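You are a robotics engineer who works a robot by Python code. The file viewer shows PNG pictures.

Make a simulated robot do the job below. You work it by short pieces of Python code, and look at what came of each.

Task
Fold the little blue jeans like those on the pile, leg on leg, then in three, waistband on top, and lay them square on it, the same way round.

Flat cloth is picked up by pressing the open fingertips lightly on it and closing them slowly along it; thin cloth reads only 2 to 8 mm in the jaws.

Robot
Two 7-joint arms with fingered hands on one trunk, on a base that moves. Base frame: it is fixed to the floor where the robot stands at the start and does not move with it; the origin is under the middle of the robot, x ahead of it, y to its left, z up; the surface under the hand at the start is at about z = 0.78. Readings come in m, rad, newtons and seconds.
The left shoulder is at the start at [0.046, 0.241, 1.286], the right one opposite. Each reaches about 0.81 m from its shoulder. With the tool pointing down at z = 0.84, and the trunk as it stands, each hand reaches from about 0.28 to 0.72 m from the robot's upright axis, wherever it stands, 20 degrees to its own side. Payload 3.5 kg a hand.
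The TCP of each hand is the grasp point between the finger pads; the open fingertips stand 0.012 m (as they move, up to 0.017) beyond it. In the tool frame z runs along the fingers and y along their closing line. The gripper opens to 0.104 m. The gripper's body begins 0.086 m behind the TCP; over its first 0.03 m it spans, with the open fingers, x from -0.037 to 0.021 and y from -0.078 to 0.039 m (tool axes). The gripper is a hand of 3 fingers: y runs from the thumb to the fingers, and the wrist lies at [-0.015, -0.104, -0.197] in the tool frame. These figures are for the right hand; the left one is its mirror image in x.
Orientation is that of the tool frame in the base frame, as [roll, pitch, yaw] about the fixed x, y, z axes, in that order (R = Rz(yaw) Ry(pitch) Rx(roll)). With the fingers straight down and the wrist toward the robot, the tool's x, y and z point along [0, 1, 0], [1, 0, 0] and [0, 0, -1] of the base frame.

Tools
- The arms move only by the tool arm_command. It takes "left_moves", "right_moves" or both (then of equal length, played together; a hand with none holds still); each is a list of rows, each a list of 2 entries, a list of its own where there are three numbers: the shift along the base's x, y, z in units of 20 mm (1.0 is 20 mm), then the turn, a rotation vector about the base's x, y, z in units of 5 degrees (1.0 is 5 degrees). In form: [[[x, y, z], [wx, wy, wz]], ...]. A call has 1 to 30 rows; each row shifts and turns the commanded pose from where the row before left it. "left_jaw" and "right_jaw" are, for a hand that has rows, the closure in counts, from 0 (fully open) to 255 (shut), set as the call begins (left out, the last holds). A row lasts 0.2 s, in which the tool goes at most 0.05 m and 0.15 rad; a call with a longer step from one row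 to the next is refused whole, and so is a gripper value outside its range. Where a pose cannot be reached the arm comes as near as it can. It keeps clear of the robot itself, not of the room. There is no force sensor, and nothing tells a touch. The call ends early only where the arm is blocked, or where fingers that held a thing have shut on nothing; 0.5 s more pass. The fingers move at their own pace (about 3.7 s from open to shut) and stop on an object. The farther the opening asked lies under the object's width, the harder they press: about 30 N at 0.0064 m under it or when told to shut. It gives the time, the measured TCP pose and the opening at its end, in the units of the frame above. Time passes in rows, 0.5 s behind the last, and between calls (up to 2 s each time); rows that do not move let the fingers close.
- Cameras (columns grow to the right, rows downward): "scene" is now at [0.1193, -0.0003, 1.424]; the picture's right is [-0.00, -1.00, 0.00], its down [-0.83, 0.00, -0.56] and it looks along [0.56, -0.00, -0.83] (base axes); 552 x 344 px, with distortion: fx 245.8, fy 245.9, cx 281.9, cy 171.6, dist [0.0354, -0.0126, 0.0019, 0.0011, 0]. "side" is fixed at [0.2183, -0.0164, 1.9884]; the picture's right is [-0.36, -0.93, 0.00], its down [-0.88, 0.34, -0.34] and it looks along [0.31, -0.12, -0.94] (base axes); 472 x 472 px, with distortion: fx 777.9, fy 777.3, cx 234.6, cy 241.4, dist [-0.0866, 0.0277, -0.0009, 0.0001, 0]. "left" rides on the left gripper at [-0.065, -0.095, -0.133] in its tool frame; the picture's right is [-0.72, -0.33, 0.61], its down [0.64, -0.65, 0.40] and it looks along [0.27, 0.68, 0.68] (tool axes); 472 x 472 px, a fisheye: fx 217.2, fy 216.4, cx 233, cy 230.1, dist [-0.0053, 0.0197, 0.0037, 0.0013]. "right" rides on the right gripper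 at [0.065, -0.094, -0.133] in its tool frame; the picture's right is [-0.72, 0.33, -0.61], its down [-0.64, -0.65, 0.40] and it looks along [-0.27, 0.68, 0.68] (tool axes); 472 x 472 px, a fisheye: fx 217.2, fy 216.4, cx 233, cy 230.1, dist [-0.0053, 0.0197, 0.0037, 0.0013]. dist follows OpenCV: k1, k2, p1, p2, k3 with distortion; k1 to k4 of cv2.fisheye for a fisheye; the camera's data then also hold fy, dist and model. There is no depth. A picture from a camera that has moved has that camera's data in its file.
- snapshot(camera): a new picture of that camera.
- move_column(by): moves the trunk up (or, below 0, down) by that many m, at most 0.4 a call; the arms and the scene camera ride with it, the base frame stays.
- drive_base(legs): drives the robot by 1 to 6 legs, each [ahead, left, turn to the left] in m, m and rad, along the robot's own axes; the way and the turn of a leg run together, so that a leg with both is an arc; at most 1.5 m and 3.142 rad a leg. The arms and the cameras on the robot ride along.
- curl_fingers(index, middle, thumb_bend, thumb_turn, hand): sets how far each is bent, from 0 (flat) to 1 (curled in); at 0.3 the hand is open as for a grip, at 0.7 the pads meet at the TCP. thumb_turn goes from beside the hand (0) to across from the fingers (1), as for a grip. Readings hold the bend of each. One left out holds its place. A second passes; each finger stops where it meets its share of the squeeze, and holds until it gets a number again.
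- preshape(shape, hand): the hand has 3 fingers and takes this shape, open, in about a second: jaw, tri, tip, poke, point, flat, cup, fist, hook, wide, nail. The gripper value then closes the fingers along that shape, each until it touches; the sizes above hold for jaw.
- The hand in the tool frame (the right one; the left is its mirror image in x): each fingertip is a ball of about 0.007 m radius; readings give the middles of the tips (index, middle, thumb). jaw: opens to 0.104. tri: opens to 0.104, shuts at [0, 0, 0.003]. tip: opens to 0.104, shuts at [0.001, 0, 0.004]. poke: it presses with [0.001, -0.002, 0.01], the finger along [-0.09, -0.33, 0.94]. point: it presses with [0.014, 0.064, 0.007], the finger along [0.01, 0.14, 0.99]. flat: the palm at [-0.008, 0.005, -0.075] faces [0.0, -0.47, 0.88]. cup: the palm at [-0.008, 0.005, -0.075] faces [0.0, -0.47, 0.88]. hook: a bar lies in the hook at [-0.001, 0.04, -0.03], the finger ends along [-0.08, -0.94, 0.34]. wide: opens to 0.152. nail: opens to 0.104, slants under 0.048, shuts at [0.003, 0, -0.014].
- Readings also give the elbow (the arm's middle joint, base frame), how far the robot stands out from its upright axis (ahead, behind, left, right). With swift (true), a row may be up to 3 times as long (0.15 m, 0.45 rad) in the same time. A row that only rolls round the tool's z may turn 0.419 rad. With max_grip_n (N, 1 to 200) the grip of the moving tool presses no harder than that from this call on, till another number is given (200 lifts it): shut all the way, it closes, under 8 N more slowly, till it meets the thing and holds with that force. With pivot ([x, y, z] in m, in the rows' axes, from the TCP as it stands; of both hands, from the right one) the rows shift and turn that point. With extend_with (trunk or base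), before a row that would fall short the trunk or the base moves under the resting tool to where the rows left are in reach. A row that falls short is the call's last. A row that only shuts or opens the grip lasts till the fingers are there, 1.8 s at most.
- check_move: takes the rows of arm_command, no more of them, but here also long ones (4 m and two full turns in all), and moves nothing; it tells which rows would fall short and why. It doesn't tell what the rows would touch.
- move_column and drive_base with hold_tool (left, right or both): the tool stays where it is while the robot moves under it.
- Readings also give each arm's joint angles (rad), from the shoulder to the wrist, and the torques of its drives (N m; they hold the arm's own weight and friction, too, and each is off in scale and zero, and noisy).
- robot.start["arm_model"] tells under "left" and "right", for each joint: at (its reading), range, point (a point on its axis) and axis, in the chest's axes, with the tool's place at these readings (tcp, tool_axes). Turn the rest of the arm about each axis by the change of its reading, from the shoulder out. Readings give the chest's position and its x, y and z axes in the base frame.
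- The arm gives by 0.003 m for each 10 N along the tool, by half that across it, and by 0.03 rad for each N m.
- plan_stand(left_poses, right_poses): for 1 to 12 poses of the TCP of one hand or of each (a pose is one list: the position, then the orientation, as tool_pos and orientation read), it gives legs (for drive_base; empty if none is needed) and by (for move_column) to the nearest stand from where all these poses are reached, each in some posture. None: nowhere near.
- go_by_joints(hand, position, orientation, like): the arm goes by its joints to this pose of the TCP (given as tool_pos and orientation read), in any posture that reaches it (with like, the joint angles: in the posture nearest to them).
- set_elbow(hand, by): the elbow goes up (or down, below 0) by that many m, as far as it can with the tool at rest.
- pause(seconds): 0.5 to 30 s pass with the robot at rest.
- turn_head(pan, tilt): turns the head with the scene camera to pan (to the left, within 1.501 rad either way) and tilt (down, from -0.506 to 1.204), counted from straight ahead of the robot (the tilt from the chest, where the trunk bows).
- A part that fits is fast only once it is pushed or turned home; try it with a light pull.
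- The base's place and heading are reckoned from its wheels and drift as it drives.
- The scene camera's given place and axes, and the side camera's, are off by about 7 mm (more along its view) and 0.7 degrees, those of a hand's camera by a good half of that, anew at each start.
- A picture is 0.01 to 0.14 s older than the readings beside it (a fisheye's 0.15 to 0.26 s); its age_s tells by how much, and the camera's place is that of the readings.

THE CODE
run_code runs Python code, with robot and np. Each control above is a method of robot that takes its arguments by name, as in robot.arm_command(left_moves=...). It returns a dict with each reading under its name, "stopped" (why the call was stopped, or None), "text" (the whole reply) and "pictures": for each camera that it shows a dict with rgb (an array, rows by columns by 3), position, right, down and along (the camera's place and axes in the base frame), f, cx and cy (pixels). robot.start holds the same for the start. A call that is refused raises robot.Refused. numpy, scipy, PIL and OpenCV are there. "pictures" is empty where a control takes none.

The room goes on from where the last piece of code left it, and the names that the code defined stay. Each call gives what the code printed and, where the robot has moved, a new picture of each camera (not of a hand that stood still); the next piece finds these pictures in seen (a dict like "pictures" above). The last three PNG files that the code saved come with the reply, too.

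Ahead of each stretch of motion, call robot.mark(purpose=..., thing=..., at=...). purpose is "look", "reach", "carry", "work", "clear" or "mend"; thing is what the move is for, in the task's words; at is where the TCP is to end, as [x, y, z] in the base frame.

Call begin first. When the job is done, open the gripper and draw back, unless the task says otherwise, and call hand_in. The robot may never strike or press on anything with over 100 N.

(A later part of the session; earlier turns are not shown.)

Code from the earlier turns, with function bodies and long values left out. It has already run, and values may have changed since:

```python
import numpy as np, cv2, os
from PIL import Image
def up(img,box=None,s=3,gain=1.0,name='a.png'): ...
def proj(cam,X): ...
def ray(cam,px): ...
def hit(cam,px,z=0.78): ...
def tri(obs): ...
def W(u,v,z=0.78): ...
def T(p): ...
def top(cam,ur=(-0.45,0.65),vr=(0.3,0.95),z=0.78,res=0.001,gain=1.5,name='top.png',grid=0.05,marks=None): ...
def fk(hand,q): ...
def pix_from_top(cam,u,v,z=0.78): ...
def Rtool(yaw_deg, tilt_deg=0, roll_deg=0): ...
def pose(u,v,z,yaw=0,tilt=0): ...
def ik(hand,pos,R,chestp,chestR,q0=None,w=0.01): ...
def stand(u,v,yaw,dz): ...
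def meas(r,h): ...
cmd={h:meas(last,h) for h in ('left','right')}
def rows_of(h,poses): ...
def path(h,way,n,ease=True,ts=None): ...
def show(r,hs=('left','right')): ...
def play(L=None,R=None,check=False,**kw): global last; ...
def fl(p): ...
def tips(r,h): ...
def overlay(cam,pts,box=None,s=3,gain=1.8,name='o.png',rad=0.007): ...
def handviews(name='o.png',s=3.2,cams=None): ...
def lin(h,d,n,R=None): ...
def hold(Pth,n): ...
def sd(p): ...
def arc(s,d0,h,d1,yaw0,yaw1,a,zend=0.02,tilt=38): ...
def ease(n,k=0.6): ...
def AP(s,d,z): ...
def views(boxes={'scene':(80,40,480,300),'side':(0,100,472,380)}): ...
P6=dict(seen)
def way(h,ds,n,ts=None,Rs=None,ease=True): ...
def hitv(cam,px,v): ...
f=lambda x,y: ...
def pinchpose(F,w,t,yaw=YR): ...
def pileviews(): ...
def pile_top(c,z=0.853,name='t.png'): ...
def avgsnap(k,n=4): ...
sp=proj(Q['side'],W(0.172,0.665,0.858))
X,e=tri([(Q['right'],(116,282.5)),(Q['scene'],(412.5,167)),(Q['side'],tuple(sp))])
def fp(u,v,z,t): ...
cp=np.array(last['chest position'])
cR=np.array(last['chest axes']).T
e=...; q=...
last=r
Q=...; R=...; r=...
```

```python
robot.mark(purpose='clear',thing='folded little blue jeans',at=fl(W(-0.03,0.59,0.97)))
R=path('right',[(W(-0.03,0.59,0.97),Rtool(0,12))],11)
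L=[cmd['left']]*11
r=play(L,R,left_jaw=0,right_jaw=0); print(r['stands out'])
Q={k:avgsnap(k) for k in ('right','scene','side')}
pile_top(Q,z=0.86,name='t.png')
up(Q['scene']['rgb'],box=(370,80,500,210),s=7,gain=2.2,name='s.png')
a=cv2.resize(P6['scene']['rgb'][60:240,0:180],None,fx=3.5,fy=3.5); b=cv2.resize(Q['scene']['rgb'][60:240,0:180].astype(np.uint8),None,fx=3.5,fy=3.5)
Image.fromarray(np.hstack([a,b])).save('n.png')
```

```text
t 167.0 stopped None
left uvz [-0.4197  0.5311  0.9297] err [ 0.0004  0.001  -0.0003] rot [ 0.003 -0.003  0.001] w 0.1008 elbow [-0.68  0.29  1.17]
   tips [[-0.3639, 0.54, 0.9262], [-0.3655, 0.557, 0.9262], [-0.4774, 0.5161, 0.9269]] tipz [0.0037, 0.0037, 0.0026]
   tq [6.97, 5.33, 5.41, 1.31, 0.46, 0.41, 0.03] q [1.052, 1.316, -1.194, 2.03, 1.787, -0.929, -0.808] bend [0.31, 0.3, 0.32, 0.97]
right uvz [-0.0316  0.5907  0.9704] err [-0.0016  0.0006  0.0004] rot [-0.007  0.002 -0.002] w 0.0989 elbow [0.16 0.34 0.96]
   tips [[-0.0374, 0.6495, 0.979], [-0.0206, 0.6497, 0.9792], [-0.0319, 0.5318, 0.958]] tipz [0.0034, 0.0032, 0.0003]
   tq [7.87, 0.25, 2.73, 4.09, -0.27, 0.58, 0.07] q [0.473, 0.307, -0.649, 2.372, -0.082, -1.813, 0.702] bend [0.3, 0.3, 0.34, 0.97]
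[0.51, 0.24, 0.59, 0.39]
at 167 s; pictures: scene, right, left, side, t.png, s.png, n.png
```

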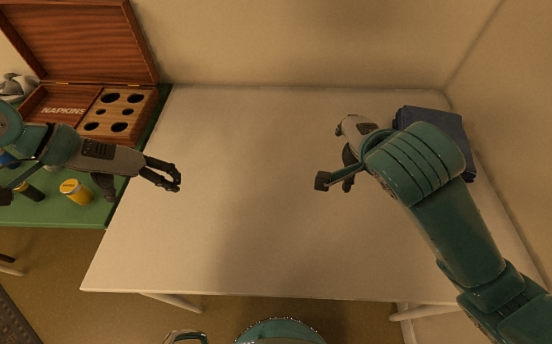

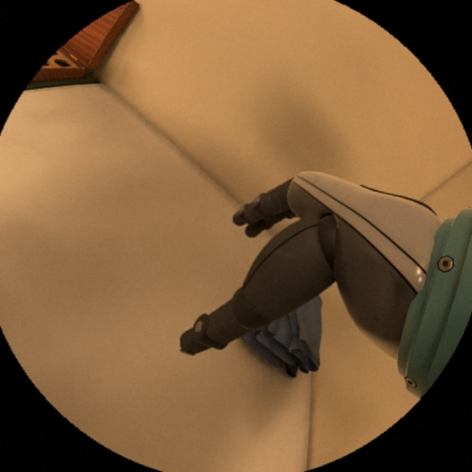

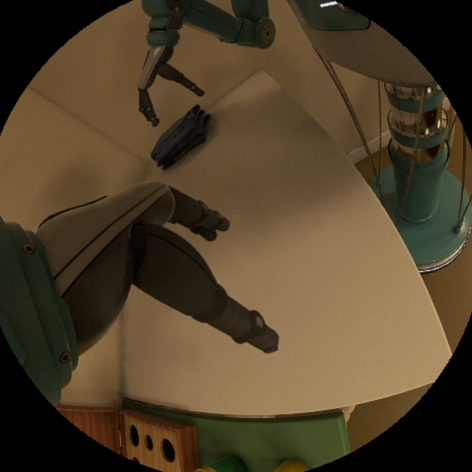

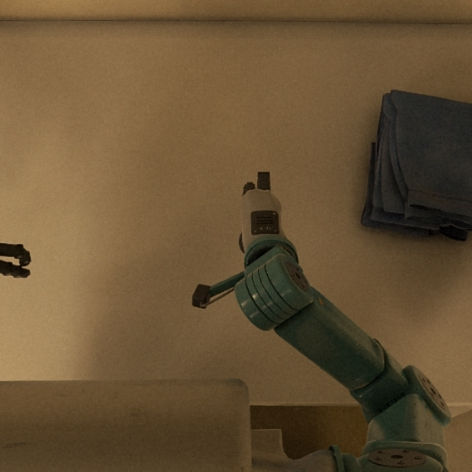

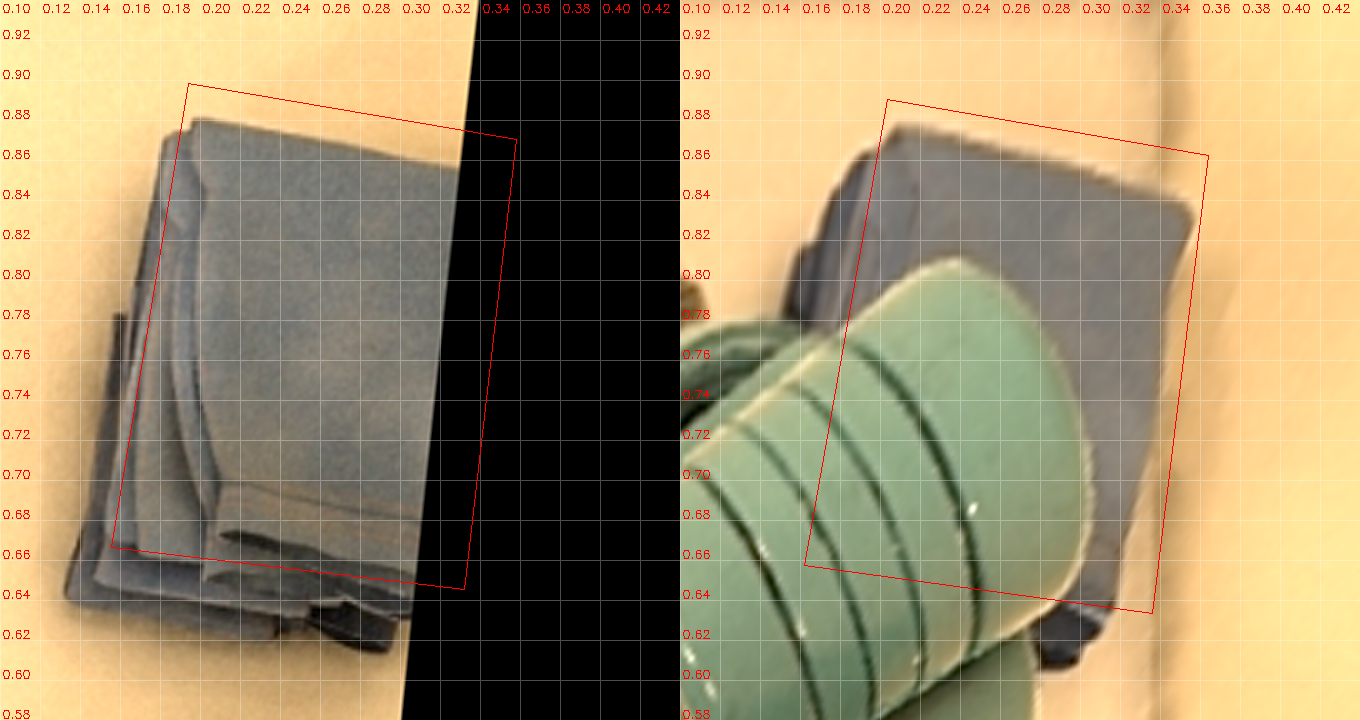

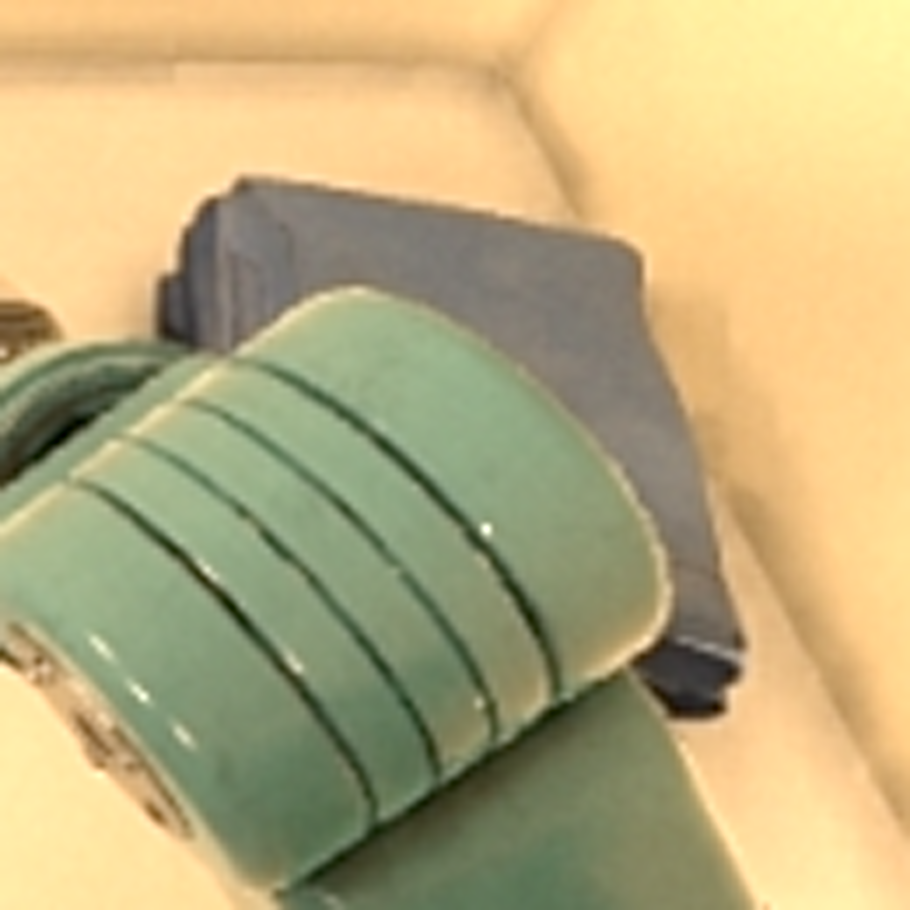

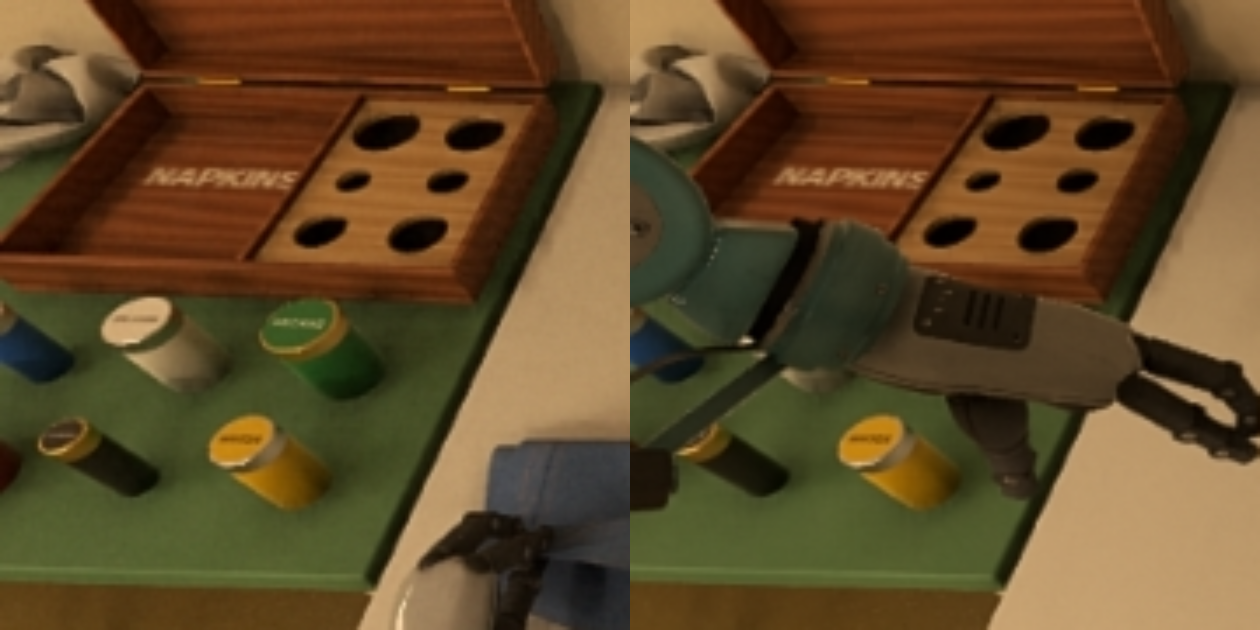

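Request:
hand_in()

```text
Handed in.
```

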